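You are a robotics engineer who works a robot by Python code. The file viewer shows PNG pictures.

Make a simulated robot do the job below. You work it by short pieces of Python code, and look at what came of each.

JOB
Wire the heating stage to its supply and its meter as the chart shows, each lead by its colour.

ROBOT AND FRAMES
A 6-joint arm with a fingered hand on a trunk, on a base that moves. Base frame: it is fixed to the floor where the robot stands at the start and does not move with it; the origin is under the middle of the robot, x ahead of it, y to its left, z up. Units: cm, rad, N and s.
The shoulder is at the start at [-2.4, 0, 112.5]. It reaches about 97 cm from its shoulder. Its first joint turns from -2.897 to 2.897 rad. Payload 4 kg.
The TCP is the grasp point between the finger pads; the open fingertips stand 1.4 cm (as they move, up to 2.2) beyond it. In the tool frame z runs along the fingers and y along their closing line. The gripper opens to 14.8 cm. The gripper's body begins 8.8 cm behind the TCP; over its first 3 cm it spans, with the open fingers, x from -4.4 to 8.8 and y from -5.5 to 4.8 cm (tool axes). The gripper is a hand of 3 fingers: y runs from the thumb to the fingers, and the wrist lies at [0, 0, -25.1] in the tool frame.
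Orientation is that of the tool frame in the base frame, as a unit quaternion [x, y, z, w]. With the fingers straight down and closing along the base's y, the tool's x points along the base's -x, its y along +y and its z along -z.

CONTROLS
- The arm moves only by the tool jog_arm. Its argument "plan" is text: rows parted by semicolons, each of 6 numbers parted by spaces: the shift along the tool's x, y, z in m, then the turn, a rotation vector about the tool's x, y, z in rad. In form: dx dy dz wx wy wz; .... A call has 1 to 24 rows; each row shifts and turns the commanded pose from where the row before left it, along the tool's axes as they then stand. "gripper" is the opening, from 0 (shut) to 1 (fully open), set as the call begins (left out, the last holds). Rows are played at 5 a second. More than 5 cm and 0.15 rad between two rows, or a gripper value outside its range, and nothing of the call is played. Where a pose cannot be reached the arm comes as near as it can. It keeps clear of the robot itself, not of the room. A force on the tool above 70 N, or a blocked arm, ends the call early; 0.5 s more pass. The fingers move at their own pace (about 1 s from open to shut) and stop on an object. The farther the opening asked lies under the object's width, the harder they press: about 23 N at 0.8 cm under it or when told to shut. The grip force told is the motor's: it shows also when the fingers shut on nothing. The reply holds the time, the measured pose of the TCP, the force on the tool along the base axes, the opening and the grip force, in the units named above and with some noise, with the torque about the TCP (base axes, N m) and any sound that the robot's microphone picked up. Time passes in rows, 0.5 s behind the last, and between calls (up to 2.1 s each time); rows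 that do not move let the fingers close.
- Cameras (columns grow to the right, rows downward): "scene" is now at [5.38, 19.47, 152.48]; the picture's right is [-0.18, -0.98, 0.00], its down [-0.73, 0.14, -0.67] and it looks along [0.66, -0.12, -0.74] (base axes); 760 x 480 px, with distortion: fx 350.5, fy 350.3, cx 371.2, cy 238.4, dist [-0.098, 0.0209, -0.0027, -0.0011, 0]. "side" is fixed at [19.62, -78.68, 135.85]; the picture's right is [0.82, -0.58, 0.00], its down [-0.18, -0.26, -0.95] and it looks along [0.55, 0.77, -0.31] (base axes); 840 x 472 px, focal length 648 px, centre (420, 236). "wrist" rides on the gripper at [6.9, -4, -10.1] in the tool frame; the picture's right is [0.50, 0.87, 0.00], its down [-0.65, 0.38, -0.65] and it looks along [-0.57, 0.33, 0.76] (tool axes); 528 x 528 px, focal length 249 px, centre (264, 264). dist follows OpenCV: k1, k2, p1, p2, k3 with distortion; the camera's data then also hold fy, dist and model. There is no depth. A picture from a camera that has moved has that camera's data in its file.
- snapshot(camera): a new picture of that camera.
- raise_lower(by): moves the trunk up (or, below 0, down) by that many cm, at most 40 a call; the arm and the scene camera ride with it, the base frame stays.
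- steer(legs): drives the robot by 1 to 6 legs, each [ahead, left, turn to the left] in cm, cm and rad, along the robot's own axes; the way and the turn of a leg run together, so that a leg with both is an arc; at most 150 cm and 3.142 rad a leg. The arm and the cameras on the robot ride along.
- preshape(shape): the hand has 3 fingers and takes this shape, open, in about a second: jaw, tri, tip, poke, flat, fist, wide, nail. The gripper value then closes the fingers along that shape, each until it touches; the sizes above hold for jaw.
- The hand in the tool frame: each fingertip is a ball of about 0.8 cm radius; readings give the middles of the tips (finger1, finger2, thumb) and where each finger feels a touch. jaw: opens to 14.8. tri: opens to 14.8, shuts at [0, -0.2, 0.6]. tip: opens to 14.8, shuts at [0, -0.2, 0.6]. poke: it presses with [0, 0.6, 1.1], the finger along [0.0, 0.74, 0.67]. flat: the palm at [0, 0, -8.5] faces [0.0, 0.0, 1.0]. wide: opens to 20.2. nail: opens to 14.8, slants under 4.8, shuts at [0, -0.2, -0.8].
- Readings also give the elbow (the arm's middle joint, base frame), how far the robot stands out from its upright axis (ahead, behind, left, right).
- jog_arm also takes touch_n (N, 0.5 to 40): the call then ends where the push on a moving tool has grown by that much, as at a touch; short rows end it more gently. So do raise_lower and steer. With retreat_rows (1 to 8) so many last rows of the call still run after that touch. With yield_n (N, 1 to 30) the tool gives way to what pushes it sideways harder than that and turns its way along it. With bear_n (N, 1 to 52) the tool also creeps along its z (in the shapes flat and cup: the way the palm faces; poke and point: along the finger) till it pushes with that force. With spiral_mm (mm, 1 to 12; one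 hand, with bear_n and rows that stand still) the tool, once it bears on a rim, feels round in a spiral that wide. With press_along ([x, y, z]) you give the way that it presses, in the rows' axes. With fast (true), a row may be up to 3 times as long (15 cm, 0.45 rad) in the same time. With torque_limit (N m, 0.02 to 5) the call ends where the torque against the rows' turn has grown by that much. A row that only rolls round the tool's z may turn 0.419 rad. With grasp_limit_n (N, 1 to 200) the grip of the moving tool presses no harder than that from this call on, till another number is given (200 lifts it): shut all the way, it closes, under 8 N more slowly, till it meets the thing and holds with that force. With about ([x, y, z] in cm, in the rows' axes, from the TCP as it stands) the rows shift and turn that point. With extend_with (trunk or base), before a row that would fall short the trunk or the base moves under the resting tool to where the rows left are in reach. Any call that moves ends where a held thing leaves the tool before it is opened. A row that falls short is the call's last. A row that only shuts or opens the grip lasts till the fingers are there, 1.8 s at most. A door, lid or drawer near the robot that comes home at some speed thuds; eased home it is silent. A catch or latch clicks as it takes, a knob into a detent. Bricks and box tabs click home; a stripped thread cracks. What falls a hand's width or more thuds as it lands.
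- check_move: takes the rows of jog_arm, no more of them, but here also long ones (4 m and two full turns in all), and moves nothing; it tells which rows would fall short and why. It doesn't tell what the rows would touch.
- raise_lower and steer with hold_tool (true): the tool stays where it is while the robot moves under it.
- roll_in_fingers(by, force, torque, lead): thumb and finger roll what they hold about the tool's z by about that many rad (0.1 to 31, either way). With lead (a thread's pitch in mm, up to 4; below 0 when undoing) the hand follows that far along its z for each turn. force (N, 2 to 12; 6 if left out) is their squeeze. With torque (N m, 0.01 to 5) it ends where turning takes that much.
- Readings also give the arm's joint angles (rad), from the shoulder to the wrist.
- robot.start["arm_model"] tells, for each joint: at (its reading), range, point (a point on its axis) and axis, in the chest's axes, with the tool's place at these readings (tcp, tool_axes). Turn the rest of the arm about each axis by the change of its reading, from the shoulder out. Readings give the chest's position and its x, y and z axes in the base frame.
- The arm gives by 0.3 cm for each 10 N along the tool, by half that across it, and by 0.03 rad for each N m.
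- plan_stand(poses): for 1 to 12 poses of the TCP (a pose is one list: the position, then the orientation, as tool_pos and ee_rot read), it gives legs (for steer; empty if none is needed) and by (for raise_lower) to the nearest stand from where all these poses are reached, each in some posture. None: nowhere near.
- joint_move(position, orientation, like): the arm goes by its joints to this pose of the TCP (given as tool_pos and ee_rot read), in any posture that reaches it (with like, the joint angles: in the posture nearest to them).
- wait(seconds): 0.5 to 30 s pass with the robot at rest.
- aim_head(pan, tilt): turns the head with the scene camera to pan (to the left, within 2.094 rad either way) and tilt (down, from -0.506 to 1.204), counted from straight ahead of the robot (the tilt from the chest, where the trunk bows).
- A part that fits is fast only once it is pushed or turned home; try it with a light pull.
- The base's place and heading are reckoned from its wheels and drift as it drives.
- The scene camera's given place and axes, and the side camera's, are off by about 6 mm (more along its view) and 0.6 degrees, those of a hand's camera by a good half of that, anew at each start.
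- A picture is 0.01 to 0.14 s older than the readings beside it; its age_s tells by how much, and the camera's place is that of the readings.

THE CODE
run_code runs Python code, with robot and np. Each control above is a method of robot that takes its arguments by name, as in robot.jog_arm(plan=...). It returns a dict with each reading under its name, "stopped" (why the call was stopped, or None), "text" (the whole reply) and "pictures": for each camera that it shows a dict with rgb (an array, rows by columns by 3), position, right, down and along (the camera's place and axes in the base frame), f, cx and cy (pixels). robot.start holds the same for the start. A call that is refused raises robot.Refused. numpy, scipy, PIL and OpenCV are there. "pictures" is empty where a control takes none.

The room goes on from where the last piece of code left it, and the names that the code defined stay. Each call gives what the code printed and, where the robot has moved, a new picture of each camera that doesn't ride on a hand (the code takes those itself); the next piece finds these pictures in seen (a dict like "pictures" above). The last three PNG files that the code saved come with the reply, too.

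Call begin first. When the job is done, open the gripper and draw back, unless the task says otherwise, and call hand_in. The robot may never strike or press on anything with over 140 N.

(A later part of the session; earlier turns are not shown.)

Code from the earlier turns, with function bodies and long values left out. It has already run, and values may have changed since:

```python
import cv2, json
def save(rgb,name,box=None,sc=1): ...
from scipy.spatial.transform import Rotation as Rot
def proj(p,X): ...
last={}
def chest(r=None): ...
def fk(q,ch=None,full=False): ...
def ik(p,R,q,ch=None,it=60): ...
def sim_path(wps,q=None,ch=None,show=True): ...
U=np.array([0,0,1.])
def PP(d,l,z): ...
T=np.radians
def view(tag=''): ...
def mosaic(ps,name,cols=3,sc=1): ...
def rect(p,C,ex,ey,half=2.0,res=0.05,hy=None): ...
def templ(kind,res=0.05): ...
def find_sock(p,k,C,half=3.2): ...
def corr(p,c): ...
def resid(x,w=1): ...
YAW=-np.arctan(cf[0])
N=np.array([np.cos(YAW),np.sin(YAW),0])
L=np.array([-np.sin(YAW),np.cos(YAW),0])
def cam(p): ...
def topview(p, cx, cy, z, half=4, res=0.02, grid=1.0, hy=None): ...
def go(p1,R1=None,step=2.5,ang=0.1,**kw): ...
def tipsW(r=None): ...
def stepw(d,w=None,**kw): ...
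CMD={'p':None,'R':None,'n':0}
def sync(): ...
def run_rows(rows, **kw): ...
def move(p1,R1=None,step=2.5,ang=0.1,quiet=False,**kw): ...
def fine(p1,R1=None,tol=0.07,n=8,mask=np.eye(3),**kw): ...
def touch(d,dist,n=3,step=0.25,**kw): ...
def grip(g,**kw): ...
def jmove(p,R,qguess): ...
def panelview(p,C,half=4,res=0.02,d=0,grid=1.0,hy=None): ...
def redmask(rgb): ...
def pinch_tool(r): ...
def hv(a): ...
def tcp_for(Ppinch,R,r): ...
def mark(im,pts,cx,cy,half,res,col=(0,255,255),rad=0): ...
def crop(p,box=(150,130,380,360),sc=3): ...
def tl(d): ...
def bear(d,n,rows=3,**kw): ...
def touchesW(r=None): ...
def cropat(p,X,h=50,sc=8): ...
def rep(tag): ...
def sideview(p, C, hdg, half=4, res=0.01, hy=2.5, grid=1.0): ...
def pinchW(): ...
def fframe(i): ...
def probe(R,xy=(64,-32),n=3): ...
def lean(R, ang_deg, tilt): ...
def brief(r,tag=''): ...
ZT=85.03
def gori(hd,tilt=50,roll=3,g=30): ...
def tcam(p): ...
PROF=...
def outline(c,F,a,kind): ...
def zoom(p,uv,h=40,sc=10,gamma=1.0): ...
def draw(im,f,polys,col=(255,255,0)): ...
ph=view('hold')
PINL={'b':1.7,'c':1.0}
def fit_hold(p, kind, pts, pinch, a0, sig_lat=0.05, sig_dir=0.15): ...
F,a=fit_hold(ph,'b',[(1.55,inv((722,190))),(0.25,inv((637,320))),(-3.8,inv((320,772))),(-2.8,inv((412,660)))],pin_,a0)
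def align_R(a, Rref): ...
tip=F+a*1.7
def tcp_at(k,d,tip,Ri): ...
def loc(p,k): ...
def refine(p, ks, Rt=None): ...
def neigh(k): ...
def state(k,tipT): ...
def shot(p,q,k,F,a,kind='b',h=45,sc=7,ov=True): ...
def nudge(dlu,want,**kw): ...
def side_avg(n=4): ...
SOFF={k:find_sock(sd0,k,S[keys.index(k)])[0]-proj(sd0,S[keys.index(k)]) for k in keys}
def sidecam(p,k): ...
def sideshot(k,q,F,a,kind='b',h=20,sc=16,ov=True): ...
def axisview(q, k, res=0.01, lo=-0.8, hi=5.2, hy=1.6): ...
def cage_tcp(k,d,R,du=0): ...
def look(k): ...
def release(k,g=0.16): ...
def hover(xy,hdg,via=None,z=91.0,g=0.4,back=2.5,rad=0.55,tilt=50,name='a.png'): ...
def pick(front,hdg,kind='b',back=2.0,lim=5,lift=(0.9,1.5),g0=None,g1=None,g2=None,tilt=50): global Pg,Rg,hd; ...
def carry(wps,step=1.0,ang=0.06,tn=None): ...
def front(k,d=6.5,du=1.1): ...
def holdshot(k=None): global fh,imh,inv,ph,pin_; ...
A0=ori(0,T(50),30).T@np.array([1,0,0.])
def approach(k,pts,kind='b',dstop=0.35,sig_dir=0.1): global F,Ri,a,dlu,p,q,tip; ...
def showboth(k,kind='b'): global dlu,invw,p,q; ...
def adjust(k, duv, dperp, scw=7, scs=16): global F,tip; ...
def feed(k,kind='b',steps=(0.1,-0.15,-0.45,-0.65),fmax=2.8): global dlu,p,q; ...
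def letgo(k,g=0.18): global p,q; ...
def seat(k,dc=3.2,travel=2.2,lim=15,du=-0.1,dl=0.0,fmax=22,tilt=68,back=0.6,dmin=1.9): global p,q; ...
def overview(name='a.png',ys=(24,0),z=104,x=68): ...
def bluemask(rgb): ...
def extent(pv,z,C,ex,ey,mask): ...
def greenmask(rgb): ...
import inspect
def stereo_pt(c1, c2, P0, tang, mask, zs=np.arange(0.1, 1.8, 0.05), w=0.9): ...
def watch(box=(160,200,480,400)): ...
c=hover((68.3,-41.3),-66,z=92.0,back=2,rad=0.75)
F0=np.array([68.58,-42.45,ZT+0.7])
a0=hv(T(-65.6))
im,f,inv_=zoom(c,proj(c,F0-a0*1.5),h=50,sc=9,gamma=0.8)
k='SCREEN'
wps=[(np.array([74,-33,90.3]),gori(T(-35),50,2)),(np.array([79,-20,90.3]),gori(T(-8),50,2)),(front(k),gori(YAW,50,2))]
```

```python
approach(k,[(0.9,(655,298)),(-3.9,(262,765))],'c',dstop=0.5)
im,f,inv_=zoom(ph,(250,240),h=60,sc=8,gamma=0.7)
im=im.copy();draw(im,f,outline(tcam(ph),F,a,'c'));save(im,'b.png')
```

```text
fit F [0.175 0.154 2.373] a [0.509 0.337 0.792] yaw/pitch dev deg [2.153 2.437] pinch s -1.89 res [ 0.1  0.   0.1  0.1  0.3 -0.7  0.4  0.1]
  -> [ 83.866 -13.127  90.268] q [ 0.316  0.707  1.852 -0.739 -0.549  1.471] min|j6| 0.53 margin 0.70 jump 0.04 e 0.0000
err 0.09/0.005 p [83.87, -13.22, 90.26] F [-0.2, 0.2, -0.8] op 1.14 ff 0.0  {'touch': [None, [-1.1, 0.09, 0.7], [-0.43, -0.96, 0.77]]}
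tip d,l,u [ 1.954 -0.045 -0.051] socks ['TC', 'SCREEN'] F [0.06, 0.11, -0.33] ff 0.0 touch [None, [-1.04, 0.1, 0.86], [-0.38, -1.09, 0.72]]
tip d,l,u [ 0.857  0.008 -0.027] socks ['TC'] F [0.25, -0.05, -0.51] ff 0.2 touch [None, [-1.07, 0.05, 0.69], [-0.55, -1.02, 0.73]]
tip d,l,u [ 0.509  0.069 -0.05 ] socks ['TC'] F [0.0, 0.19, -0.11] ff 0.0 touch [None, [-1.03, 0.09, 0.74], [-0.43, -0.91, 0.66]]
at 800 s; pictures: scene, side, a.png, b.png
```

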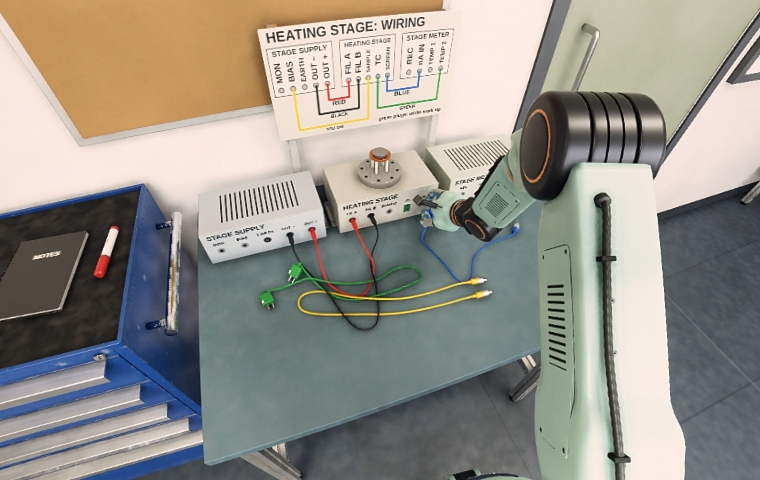

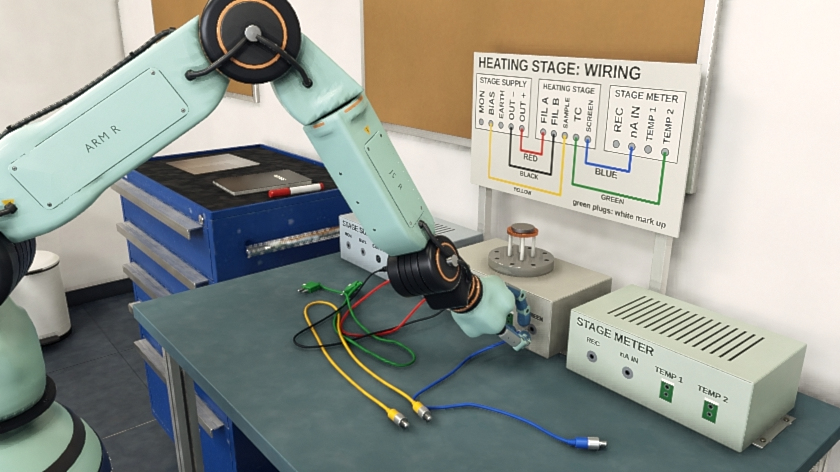

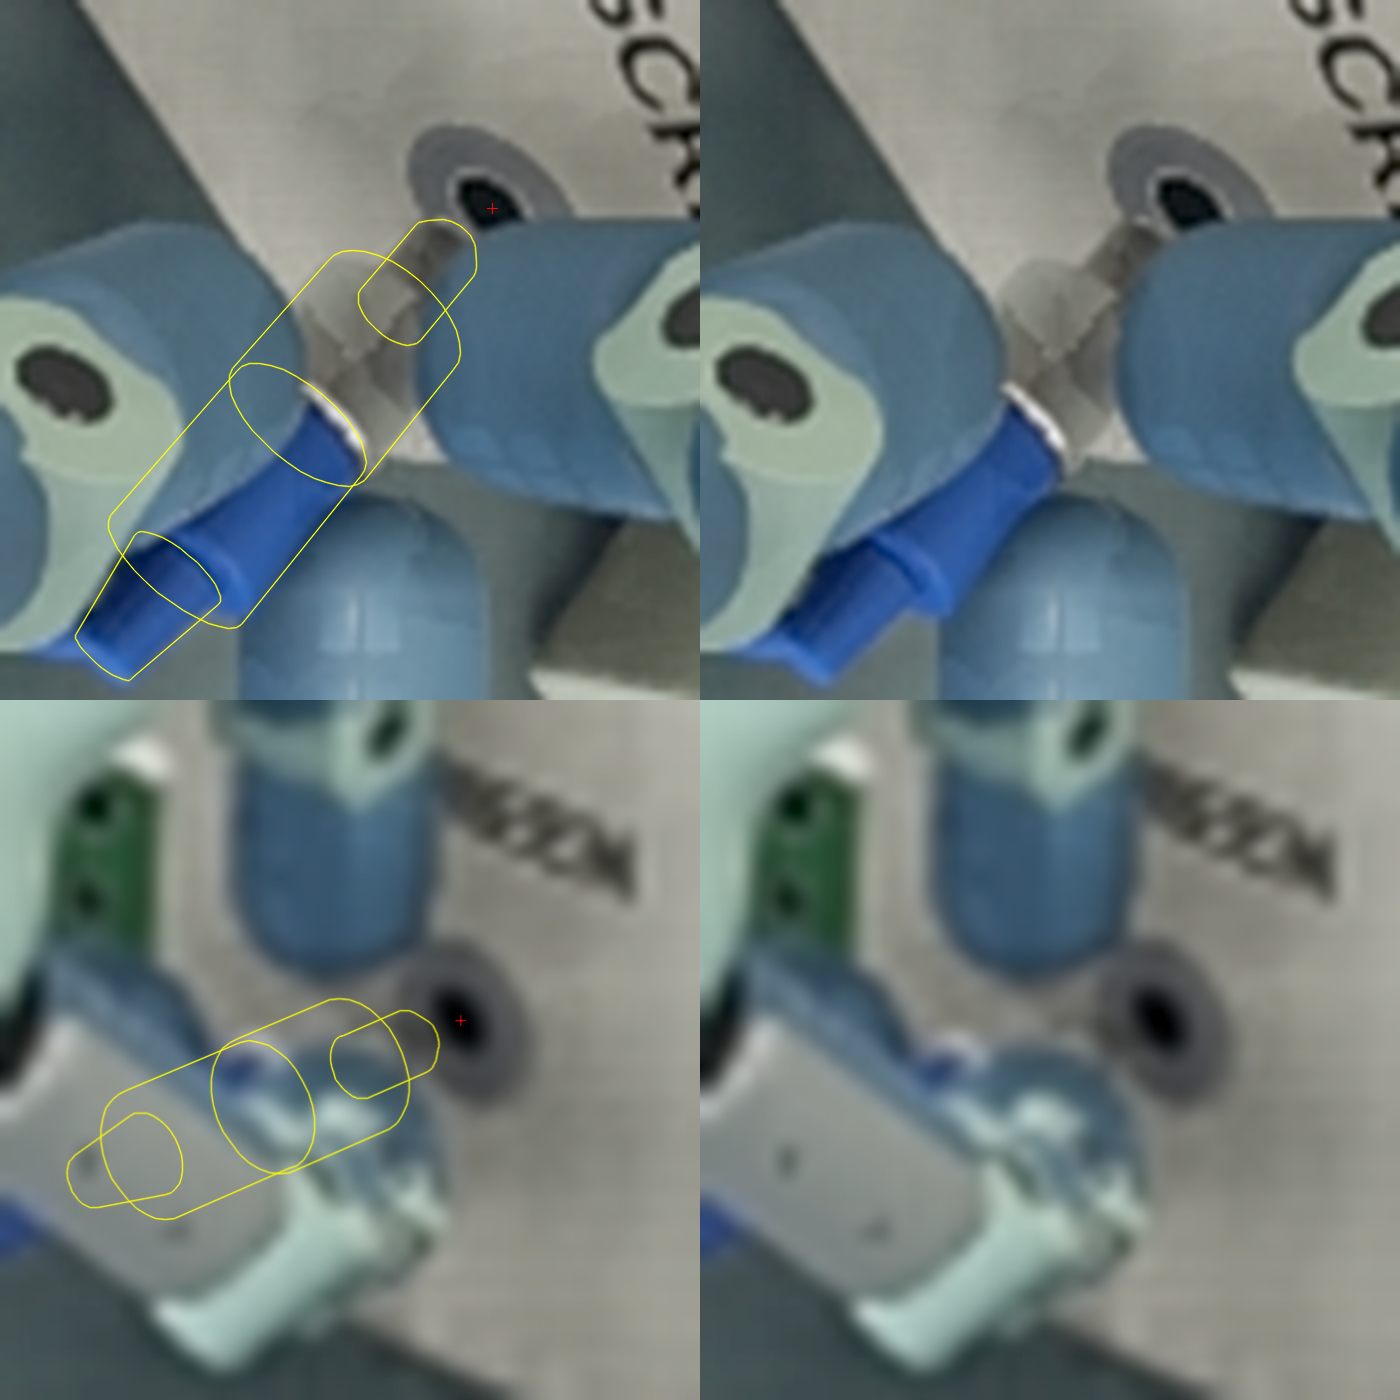

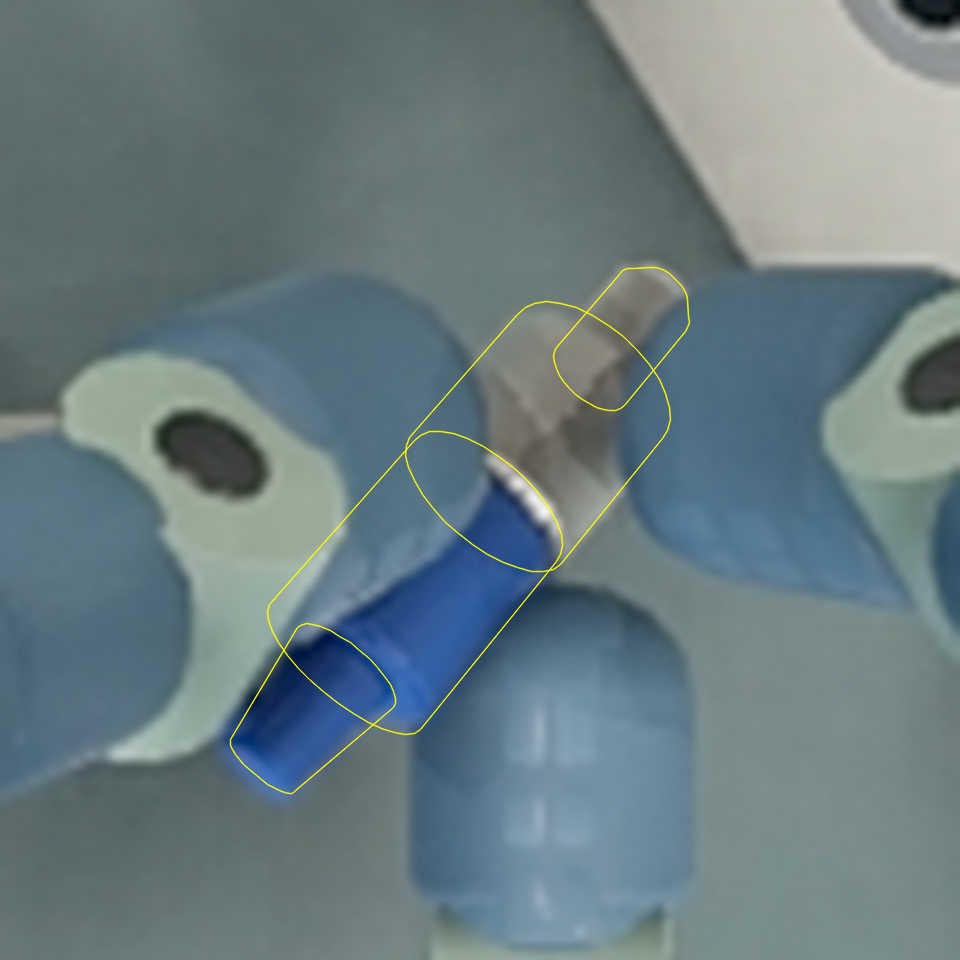

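```python
feed(k,'c',steps=(0.15,-0.1,-0.3,-0.45),fmax=2.5)
```

```text
tip d,l,u [ 0.19  -0.031  0.152] socks ['TC', 'REC'] F [0.01, 0.18, 0.1] ff 0.1 touch [None, [-1.11, 0.11, 0.7], [-0.42, -0.98, 0.61]]
tip d,l,u [-0.136  0.     0.005] socks ['TC', 'REC'] F [-0.92, -0.07, -0.14] ff 0.0 touch [None, [-0.98, 0.06, 0.8], [-0.56, -0.98, 0.77]]
tip d,l,u [-0.273  0.03  -0.058] socks ['TC', 'REC'] F [-2.06, -0.25, -0.11] ff 0.0 touch [None, [-0.99, 0.02, 0.79], [-0.56, -0.93, 0.92]]
tip d,l,u [-0.441 -0.035 -0.072] socks ['TC', 'REC'] F [-2.13, -0.34, -0.22] ff 0.1 touch [None, [-0.96, 0.17, 0.85], [-0.39, -0.77, 0.8]]
at 804 s; pictures: scene, side, a.png
```

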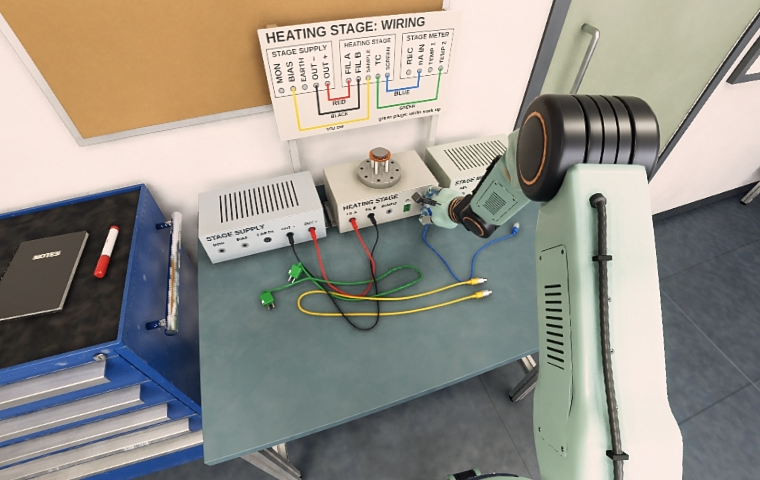

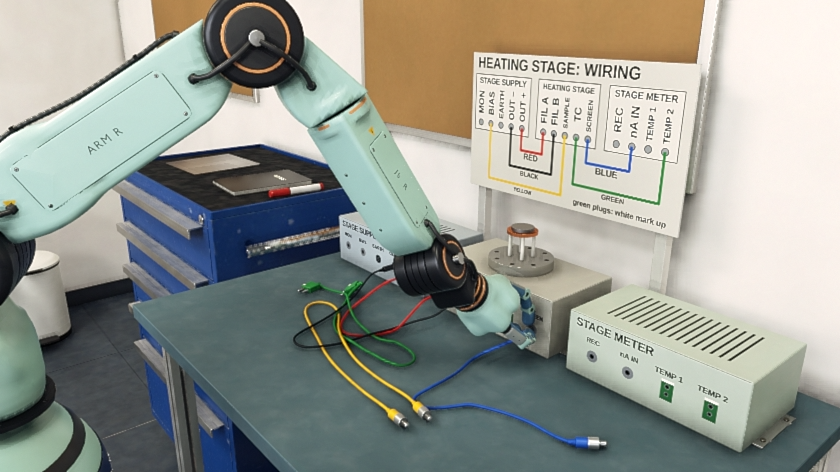

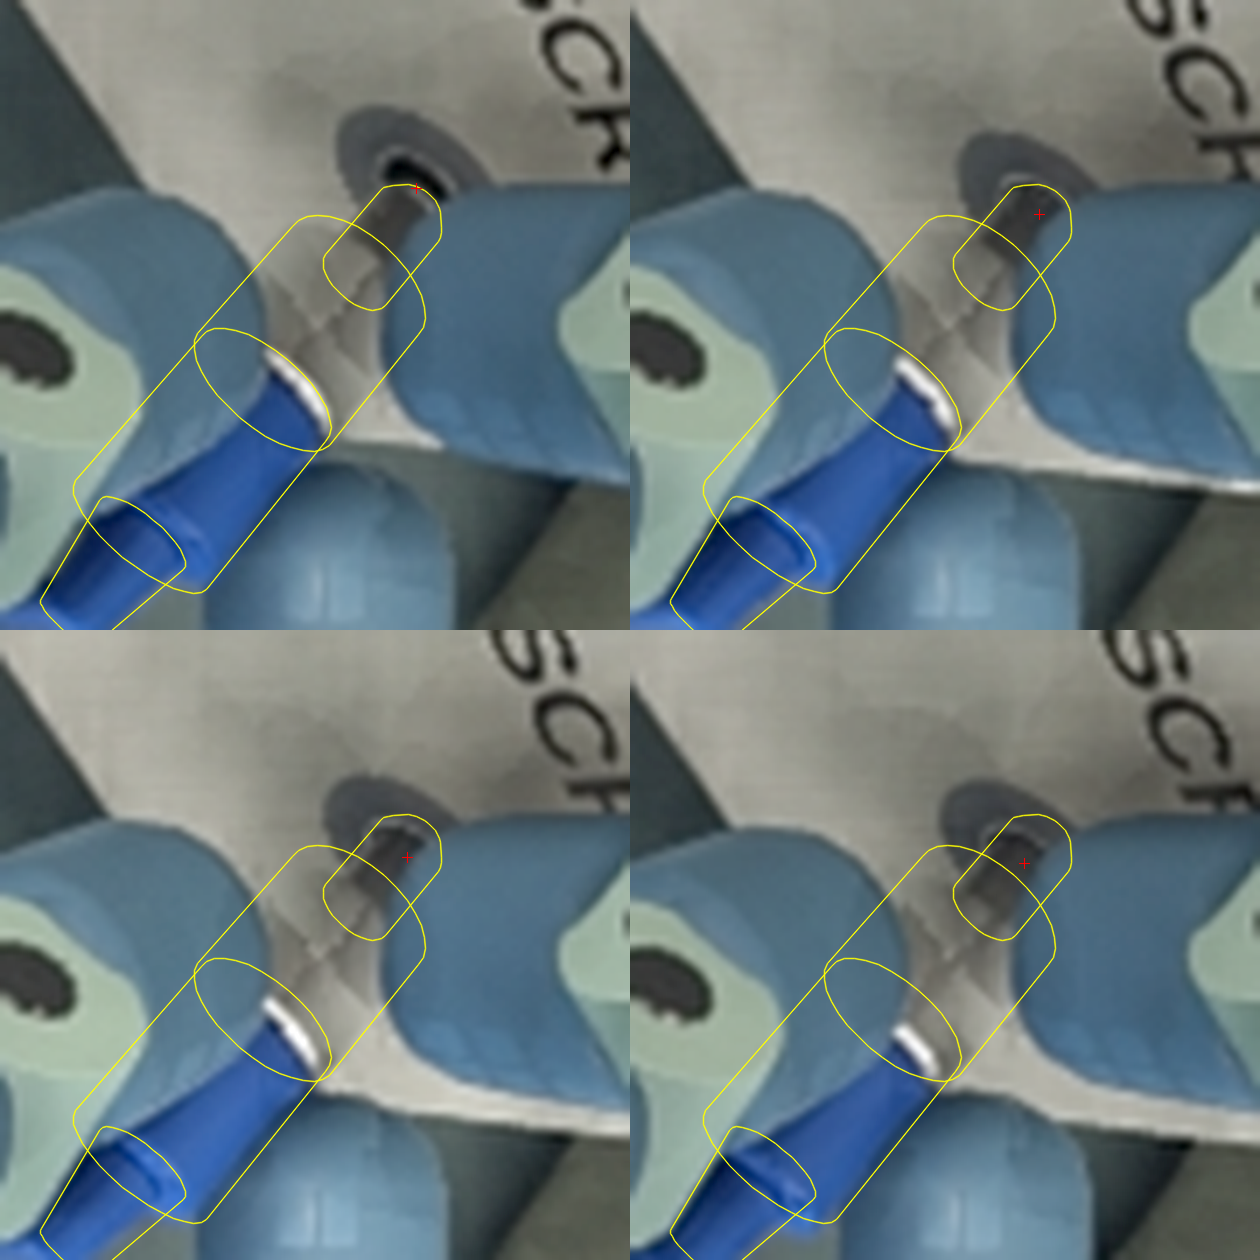

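```python
F=F-a*0.32;tip=tip-a*0.32
showboth(k,'c')
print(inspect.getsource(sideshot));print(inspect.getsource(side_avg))
print(last['fingertips'],last['torque'])
```

```text
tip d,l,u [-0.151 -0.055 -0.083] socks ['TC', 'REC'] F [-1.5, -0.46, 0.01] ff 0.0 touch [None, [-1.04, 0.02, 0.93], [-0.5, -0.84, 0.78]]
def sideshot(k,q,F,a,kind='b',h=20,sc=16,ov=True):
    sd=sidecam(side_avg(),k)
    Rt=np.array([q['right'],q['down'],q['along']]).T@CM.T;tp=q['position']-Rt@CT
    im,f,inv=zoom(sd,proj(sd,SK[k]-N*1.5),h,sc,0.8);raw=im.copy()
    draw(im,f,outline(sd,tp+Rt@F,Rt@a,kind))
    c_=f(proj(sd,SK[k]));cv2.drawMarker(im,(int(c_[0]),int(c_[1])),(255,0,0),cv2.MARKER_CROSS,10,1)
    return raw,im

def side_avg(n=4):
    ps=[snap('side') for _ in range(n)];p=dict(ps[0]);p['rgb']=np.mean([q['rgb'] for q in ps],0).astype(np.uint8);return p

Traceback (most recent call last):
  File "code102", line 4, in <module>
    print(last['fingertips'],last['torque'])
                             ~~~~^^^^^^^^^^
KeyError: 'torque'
at 805 s; pictures: scene, side, a.png
```

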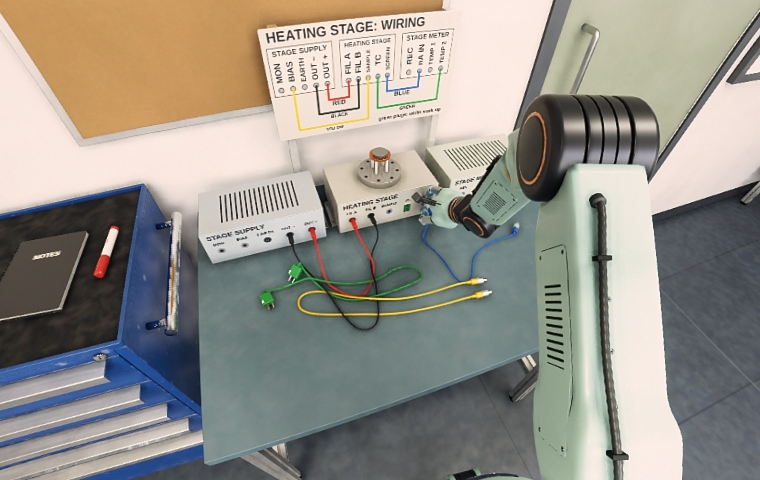

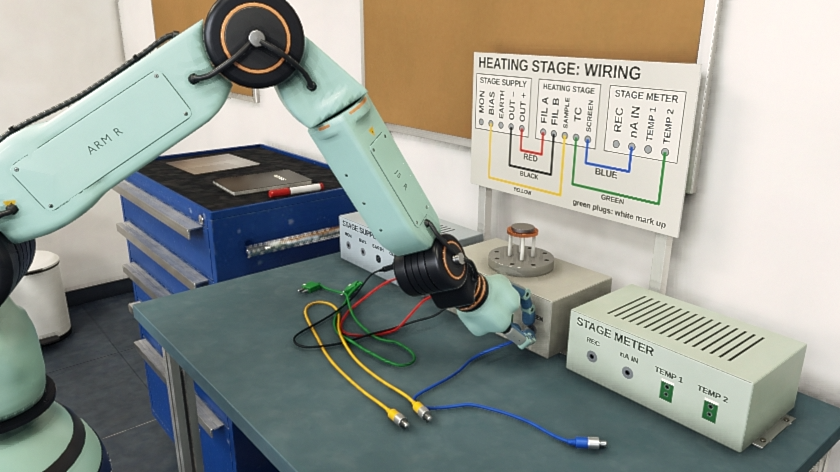

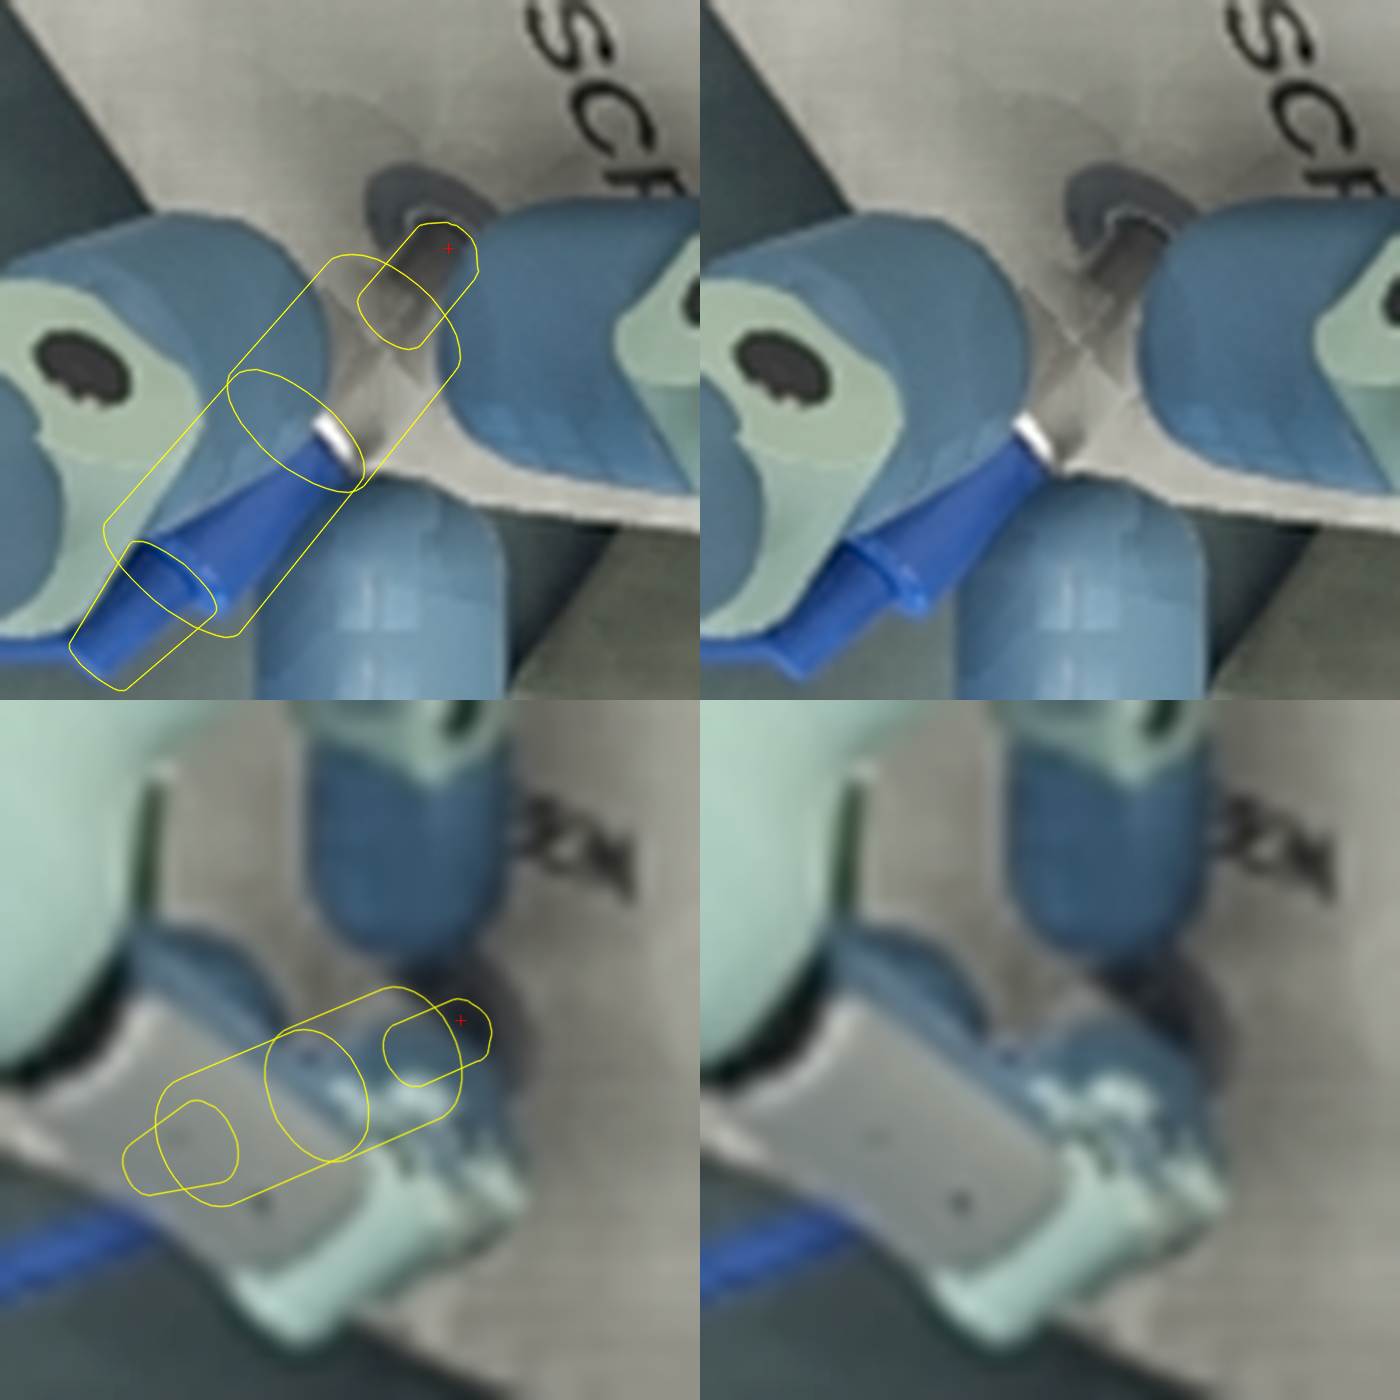

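```python
def pivot(deg,pt=None,axis=None,extra=(0,0,0),ang=0.025):
    pt=np.array([-0.68,-0.40,0.72]) if pt is None else pt
    axis=-L if axis is None else axis
    P=CMD['p']+CMD['R']@pt;R1=Rot.from_rotvec(axis*T(deg)).as_matrix()@CMD['R']
    return move(P-R1@pt+np.array(extra),R1,step=0.1,ang=ang,quiet=True)
def tilt_of(R): return np.degrees(np.arccos(-R[2,2]))
print(tilt_of(CMD['R']),list(last.keys()))
ims=[]
for i in range(3):
    pivot(6,extra=U*0.02);p,q=look(k)
    print(tilt_of(CMD['R']),last['mean force'],last['touch'])
    ims.append(axisview(q,k));ims.append(zoom(p,(250,245),h=55,sc=601/110,gamma=0.75)[0][:321*2])
ims=[cv2.resize(i_,(601,321)) if i_.shape[0]<400 else i_ for i_ in ims]
mosaic(ims[0::2],'a.png',1,1.3);mosaic(ims[1::2],'b.png',3)
```

```text
52.21705448603176 ['stopped', 'text', 't', 'tool_pos', 'ee_rot', 'force', 'mean force', 'wrist_torque', 'opening', 'finger_force', 'shape', 'fingertips', 'touch', 'joint angles', 'elbow', 'trunk travel left (down, up)', 'robot x, y, heading', 'stands out', 'chest position', 'chest axes', 'head pan, tilt', 'pictures']
TCP d,l,u [ 2.64  -0.11   1.227] F [-0.174 -0.047  0.03 ] ff 0.1 tips [[1.21, 0.76, 0.64], [-1.05, 0.65, 0.68], [-0.01, -1.35, 0.65]] None
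Traceback (most recent call last):
  File "code103", line 11, in <module>
    print(tilt_of(CMD['R']),last['mean force'],last['touch'])
                                               ~~~~^^^^^^^^^
KeyError: 'touch'
at 807 s; pictures: scene, side
```

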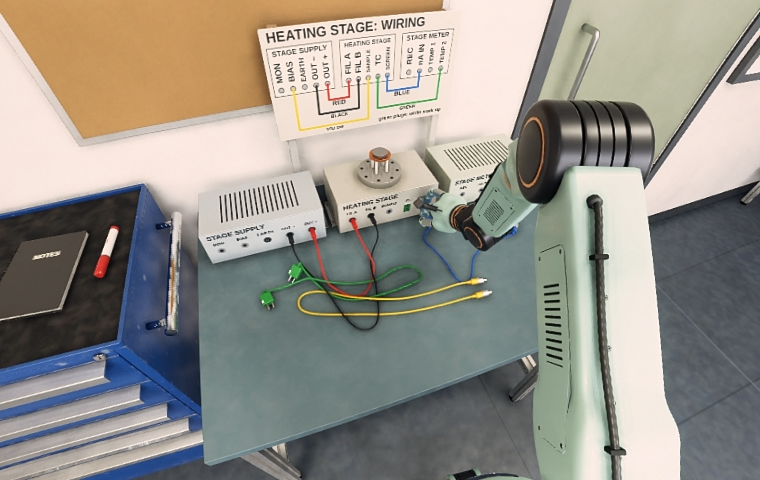

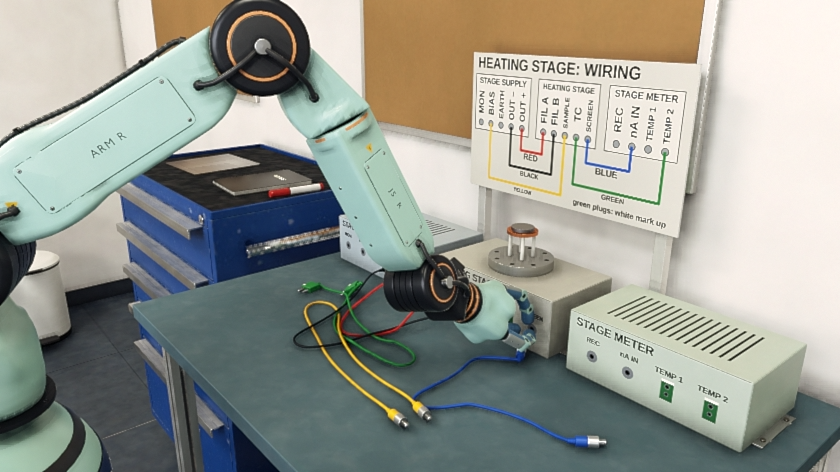

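```python
p=view();sd=side_avg()
save(p['rgb'],'a.png',(130,130,400,400),4);save(sd['rgb'],'b.png',(450,280,580,390),8)
```

```text
at 807 s; pictures: scene, side, a.png, b.png
```

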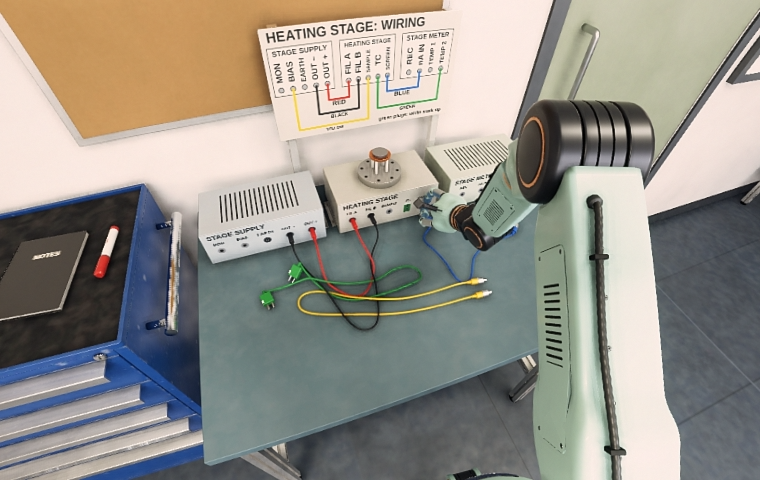

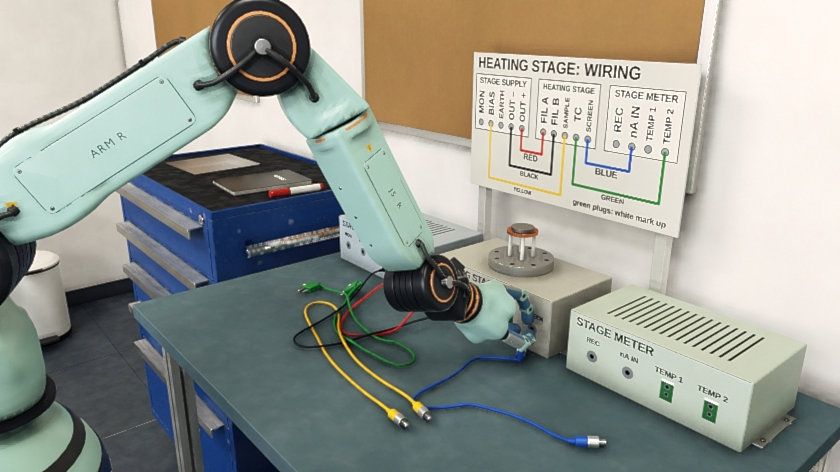

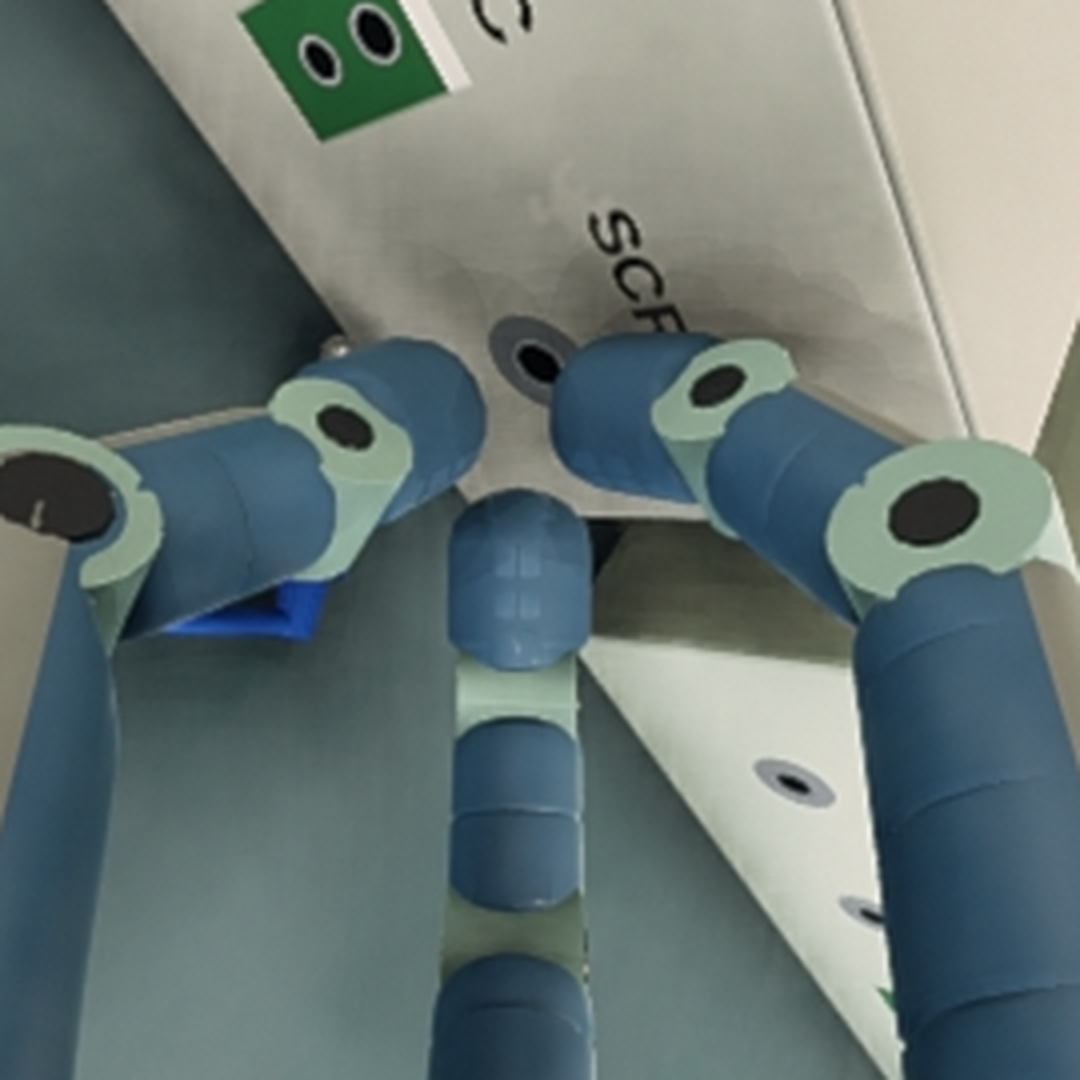

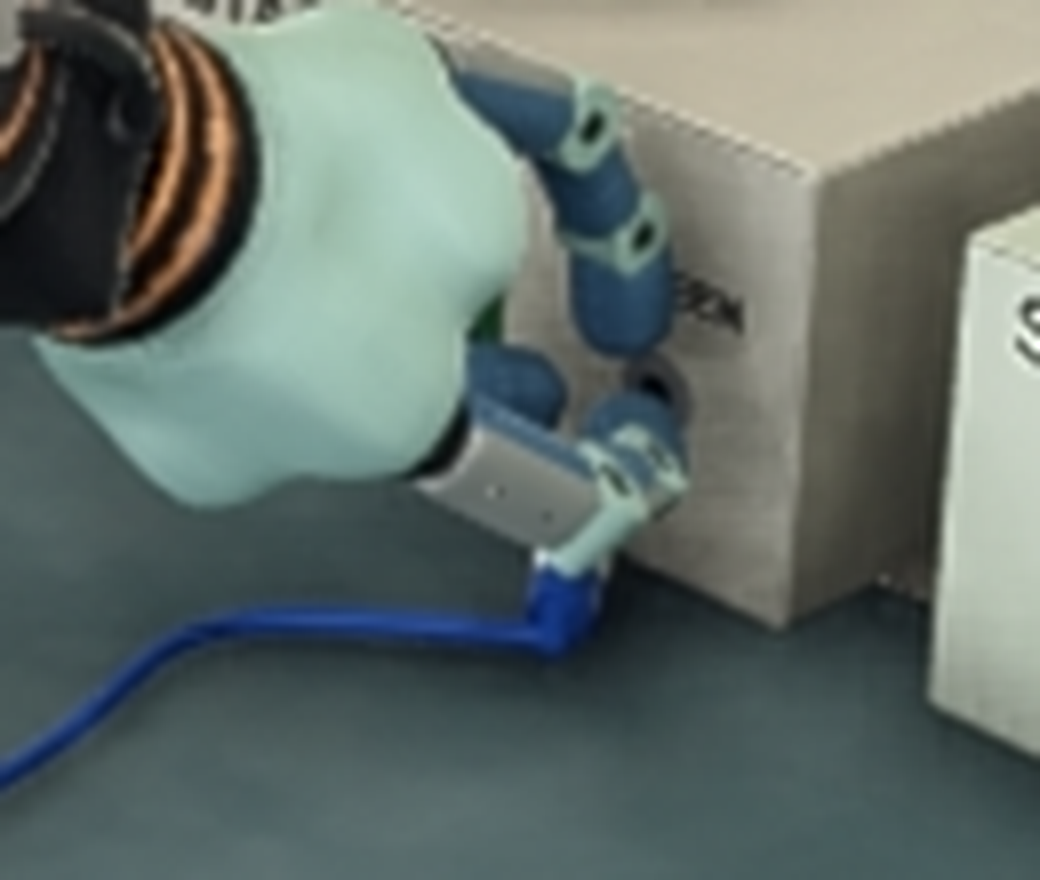

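```python
move(CMD['p']-N*3+U*0.5,step=0.6,gripper=0.075,quiet=True)
c=hover((86,-13),20,z=92.0,back=4.0,rad=0.7)
```

```text
-> [ 82.241 -14.368  96.   ] q [ 0.438  0.619  1.767 -1.478 -0.646  2.005] min|j6| 0.63 margin 0.67 jump 0.18 e 0.0000
  -> [ 82.241 -14.368  92.   ] q [ 0.434  0.699  1.759 -1.379 -0.654  1.885] min|j6| 0.65 margin 0.80 jump 0.04 e 0.0000
 p [82.13, -14.37, 91.99] F [1.2, 0.1, 0.1] op 5.81 ff 0.1
at 811 s; pictures: scene, side, a.png
```

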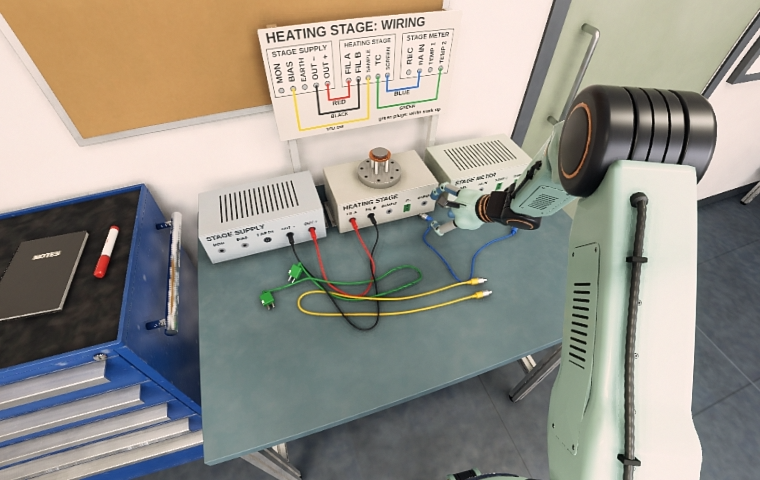

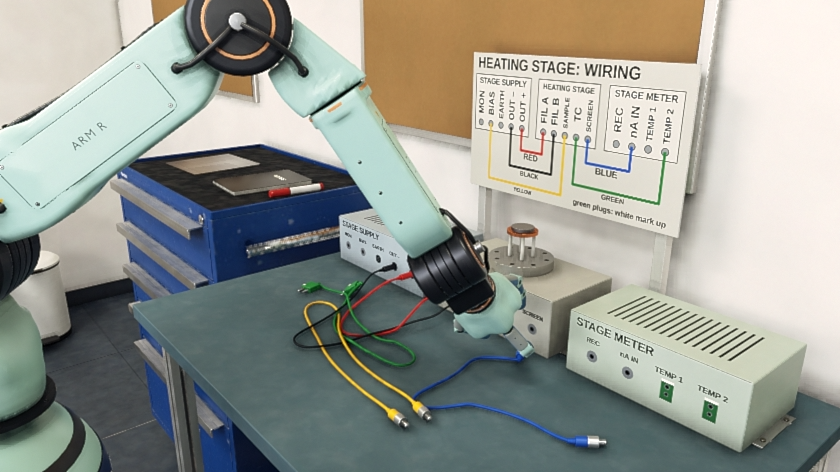

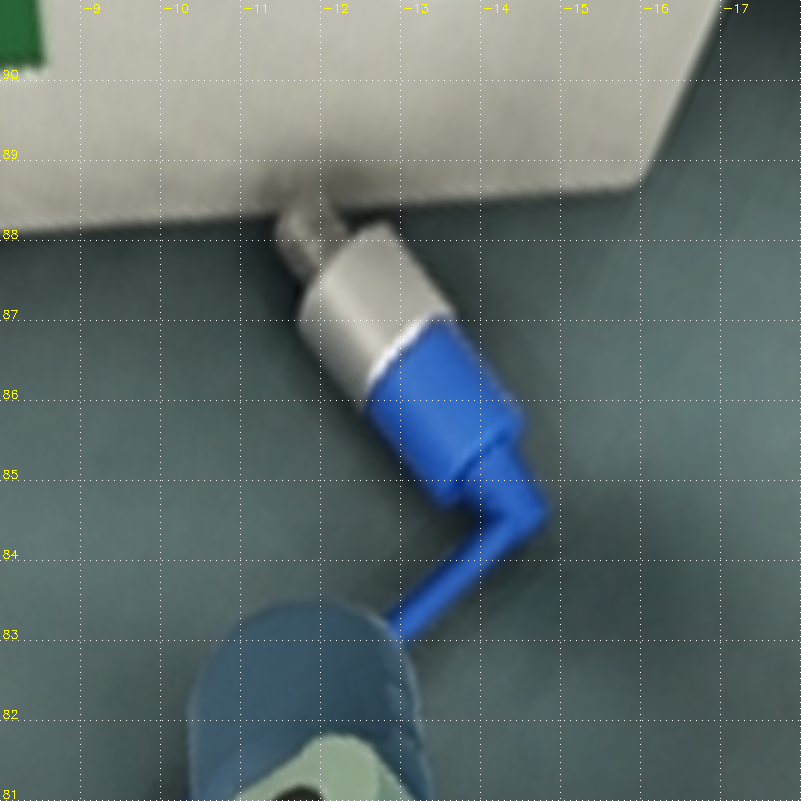

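```python
ok,_=sim_path([(np.array([84,-15,90]),gori(T(34),50,2)),(np.array([85.8,-13.6,87]),gori(T(34),50,2))])
if ok:
    move([84,-15,90.5],gori(T(34),50,2),gripper=0.17)
    pick((87.5,-12.3),35,kind='c',back=2.15,g0=0.17,g1=0.135,g2=0.06,lift=(0.9,1.0))
```

```text
-> [ 84. -15.  90.] q [ 0.474  0.839  1.521 -1.698 -0.81   1.996] min|j6| 0.68 margin 0.85 jump 0.07 e 0.0000
  -> [ 85.8 -13.6  87. ] q [ 0.436  0.916  1.456 -1.662 -0.782  1.983] min|j6| 0.78 margin 1.01 jump 0.03 e 0.0000
err 0.04/0.005 p [84.0, -14.96, 90.51] F [-0.5, -0.5, 0.2] op 2.57 ff 0.0  
err 0.14/0.008 p [85.88, -13.41, 87.62] F [0.4, -0.6, 0.1] op 2.4 ff 0.0  
down z 87.03 op 2.43 ff 0.0 F [-0.51, 0.09, 3.27] 
    tips [[1.69, 1.08, 0.63], [-1.67, 1.02, 0.6], [0.03, -1.99, 0.61]] 
    touch [None, [-2.46, 0.94, 1.1], [-0.46, -2.17, 1.56]] 
    W [None, [86.96, -15.28, 84.98], [85.22, -11.98, 84.95]] tipz [88.166 85.868 85.955]
down z 86.75 op 1.63 ff 0.7 F [-0.04, 0.65, 7.38] 
    tips [[1.3, 0.72, 0.57], [-1.32, 0.97, 0.53], [0.05, -1.43, 0.55]] 
    touch [None, [-1.55, 0.67, 0.89], [-0.45, -1.5, 1.28]] 
    W [None, [86.57, -14.5, 85.36], [85.34, -12.38, 85.1]] tipz [87.524 85.849 85.93 ]
closed z 86.66 op 1.38 ff 4.7 F [-0.05, -0.04, 4.7] 
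    tips [[0.79, 0.47, 0.25], [-1.08, 0.86, 0.49], [-0.02, -1.21, 0.53]] 
    touch [[0.44, 0.41, 1.22], [-0.82, 0.26, 0.59], [-0.34, -0.97, 0.83]] 
    W [[86.91, -12.88, 86.32], [86.18, -13.98, 85.81], [85.47, -12.87, 85.55]] tipz [87.202 85.912 85.88 ]
lift z 87.36 op 1.17 ff 2.6 F [0.03, 0.49, -0.14] 
    tips [[0.78, 0.49, 0.31], [-1.11, 0.78, 0.64], [-0.02, -1.4, 0.57]] 
    touch [None, [-1.03, 0.23, 0.67], [-0.42, -0.93, 0.71]] 
    W [None, [86.4, -14.11, 86.31], [85.64, -13.04, 86.29]] tipz [87.862 86.466 86.489]
lift z 88.24 op 1.17 ff 2.6 F [-0.07, -0.28, -0.33] 
    tips [[0.78, 0.49, 0.31], [-1.11, 0.78, 0.64], [-0.02, -1.4, 0.57]] 
    touch [None, [-0.88, 0.15, 0.62], [-0.41, -0.92, 0.66]] 
    W [None, [86.16, -13.89, 87.29], [85.45, -12.97, 87.21]] tipz [88.742 87.346 87.369]
at 827 s; pictures: scene, side, b.png
```

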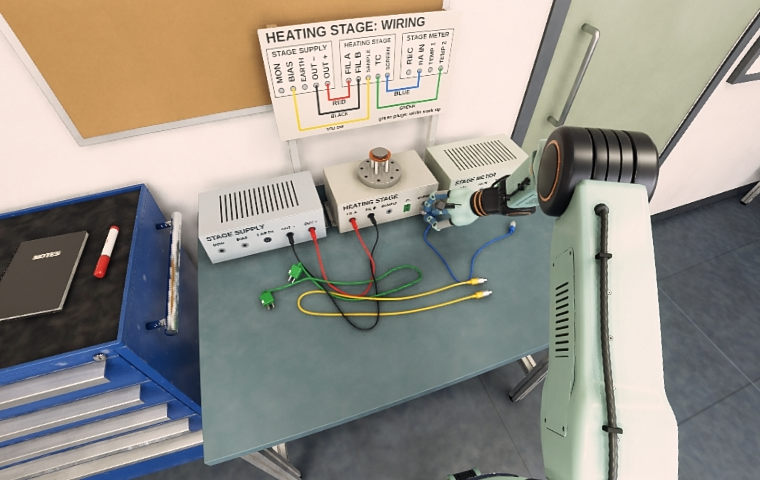

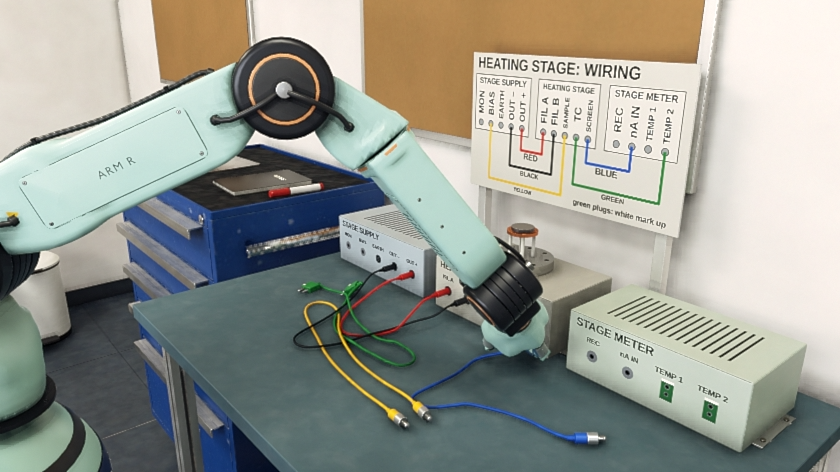

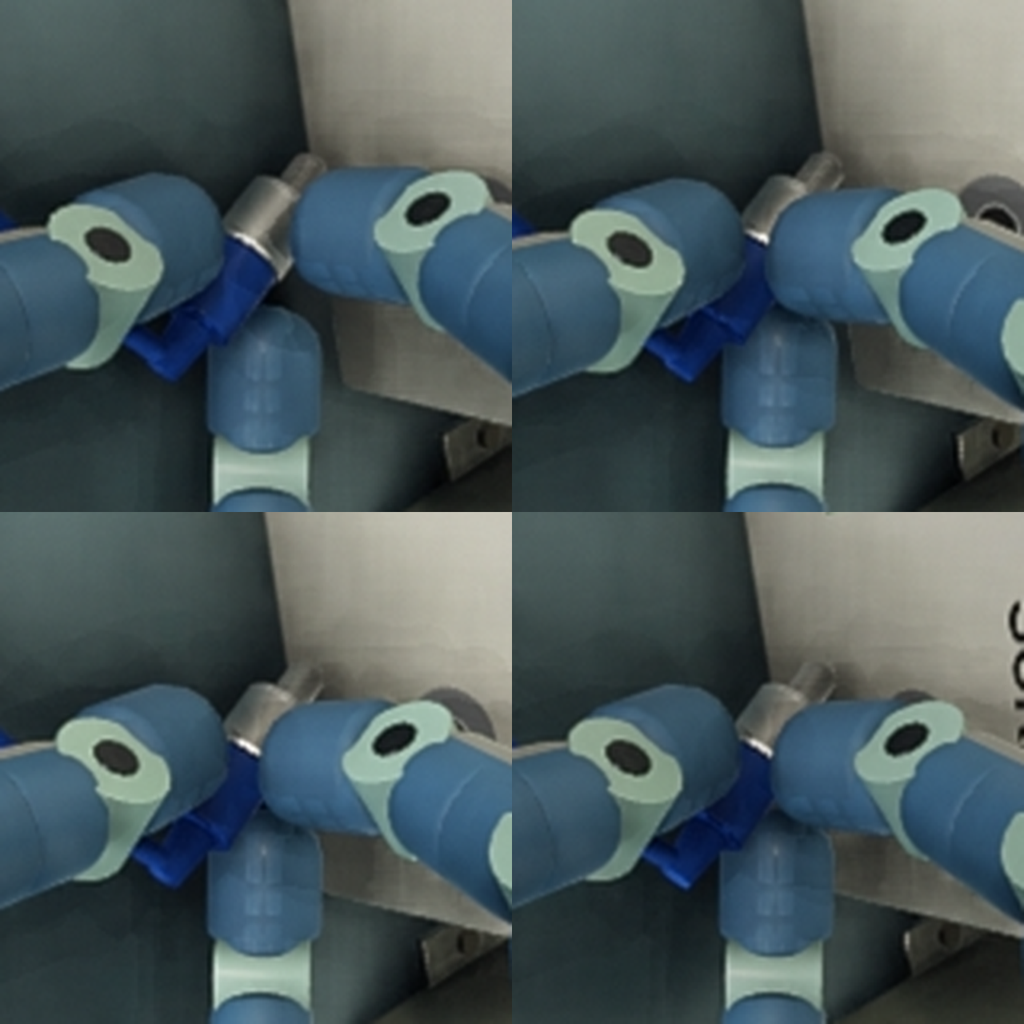

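```python
move(CMD['p']-hv(T(35))*2.5+U*1.0,step=0.4,quiet=True)
wps=[(np.array([76,-22,90.0]),gori(T(25),50,2)),(np.array([68.5,-29,90.0]),gori(T(20),50,2))]
carry(wps,step=0.7,ang=0.05)
holdshot()
save(topview(cam(ph),72,-28,ZT+0.2,8,0.018),'a.png')
```

```text
-> [ 76. -22.  90.] q [ 0.633  0.751  1.76  -1.556 -0.818  1.803] min|j6| 0.81 margin 0.81 jump 0.04 e 0.0000
  -> [ 68.5 -29.   90. ] q [ 0.821  0.731  1.853 -1.578 -0.882  1.716] min|j6| 0.83 margin 0.71 jump 0.03 e 0.0000
err 0.15/0.005 p [76.0, -22.14, 89.94] F [0.4, 0.4, -0.1] op 1.0 ff 2.4  {'touch': [None, [-0.91, 0.23, 0.73], [-0.48, -0.81, 0.74]]}
err 0.13/0.005 p [68.38, -28.98, 90.03] F [-0.6, 0.6, 0.0] op 1.0 ff 3.0  {'touch': [None, [-0.9, 0.31, 0.82], [-0.39, -0.86, 0.73]]}
pinch [-0.665 -0.273  0.703] ff 2.8 [None, [-0.94, 0.29, 0.68], [-0.41, -0.89, 0.74]]
at 838 s; pictures: scene, side, b.png, a.png
```

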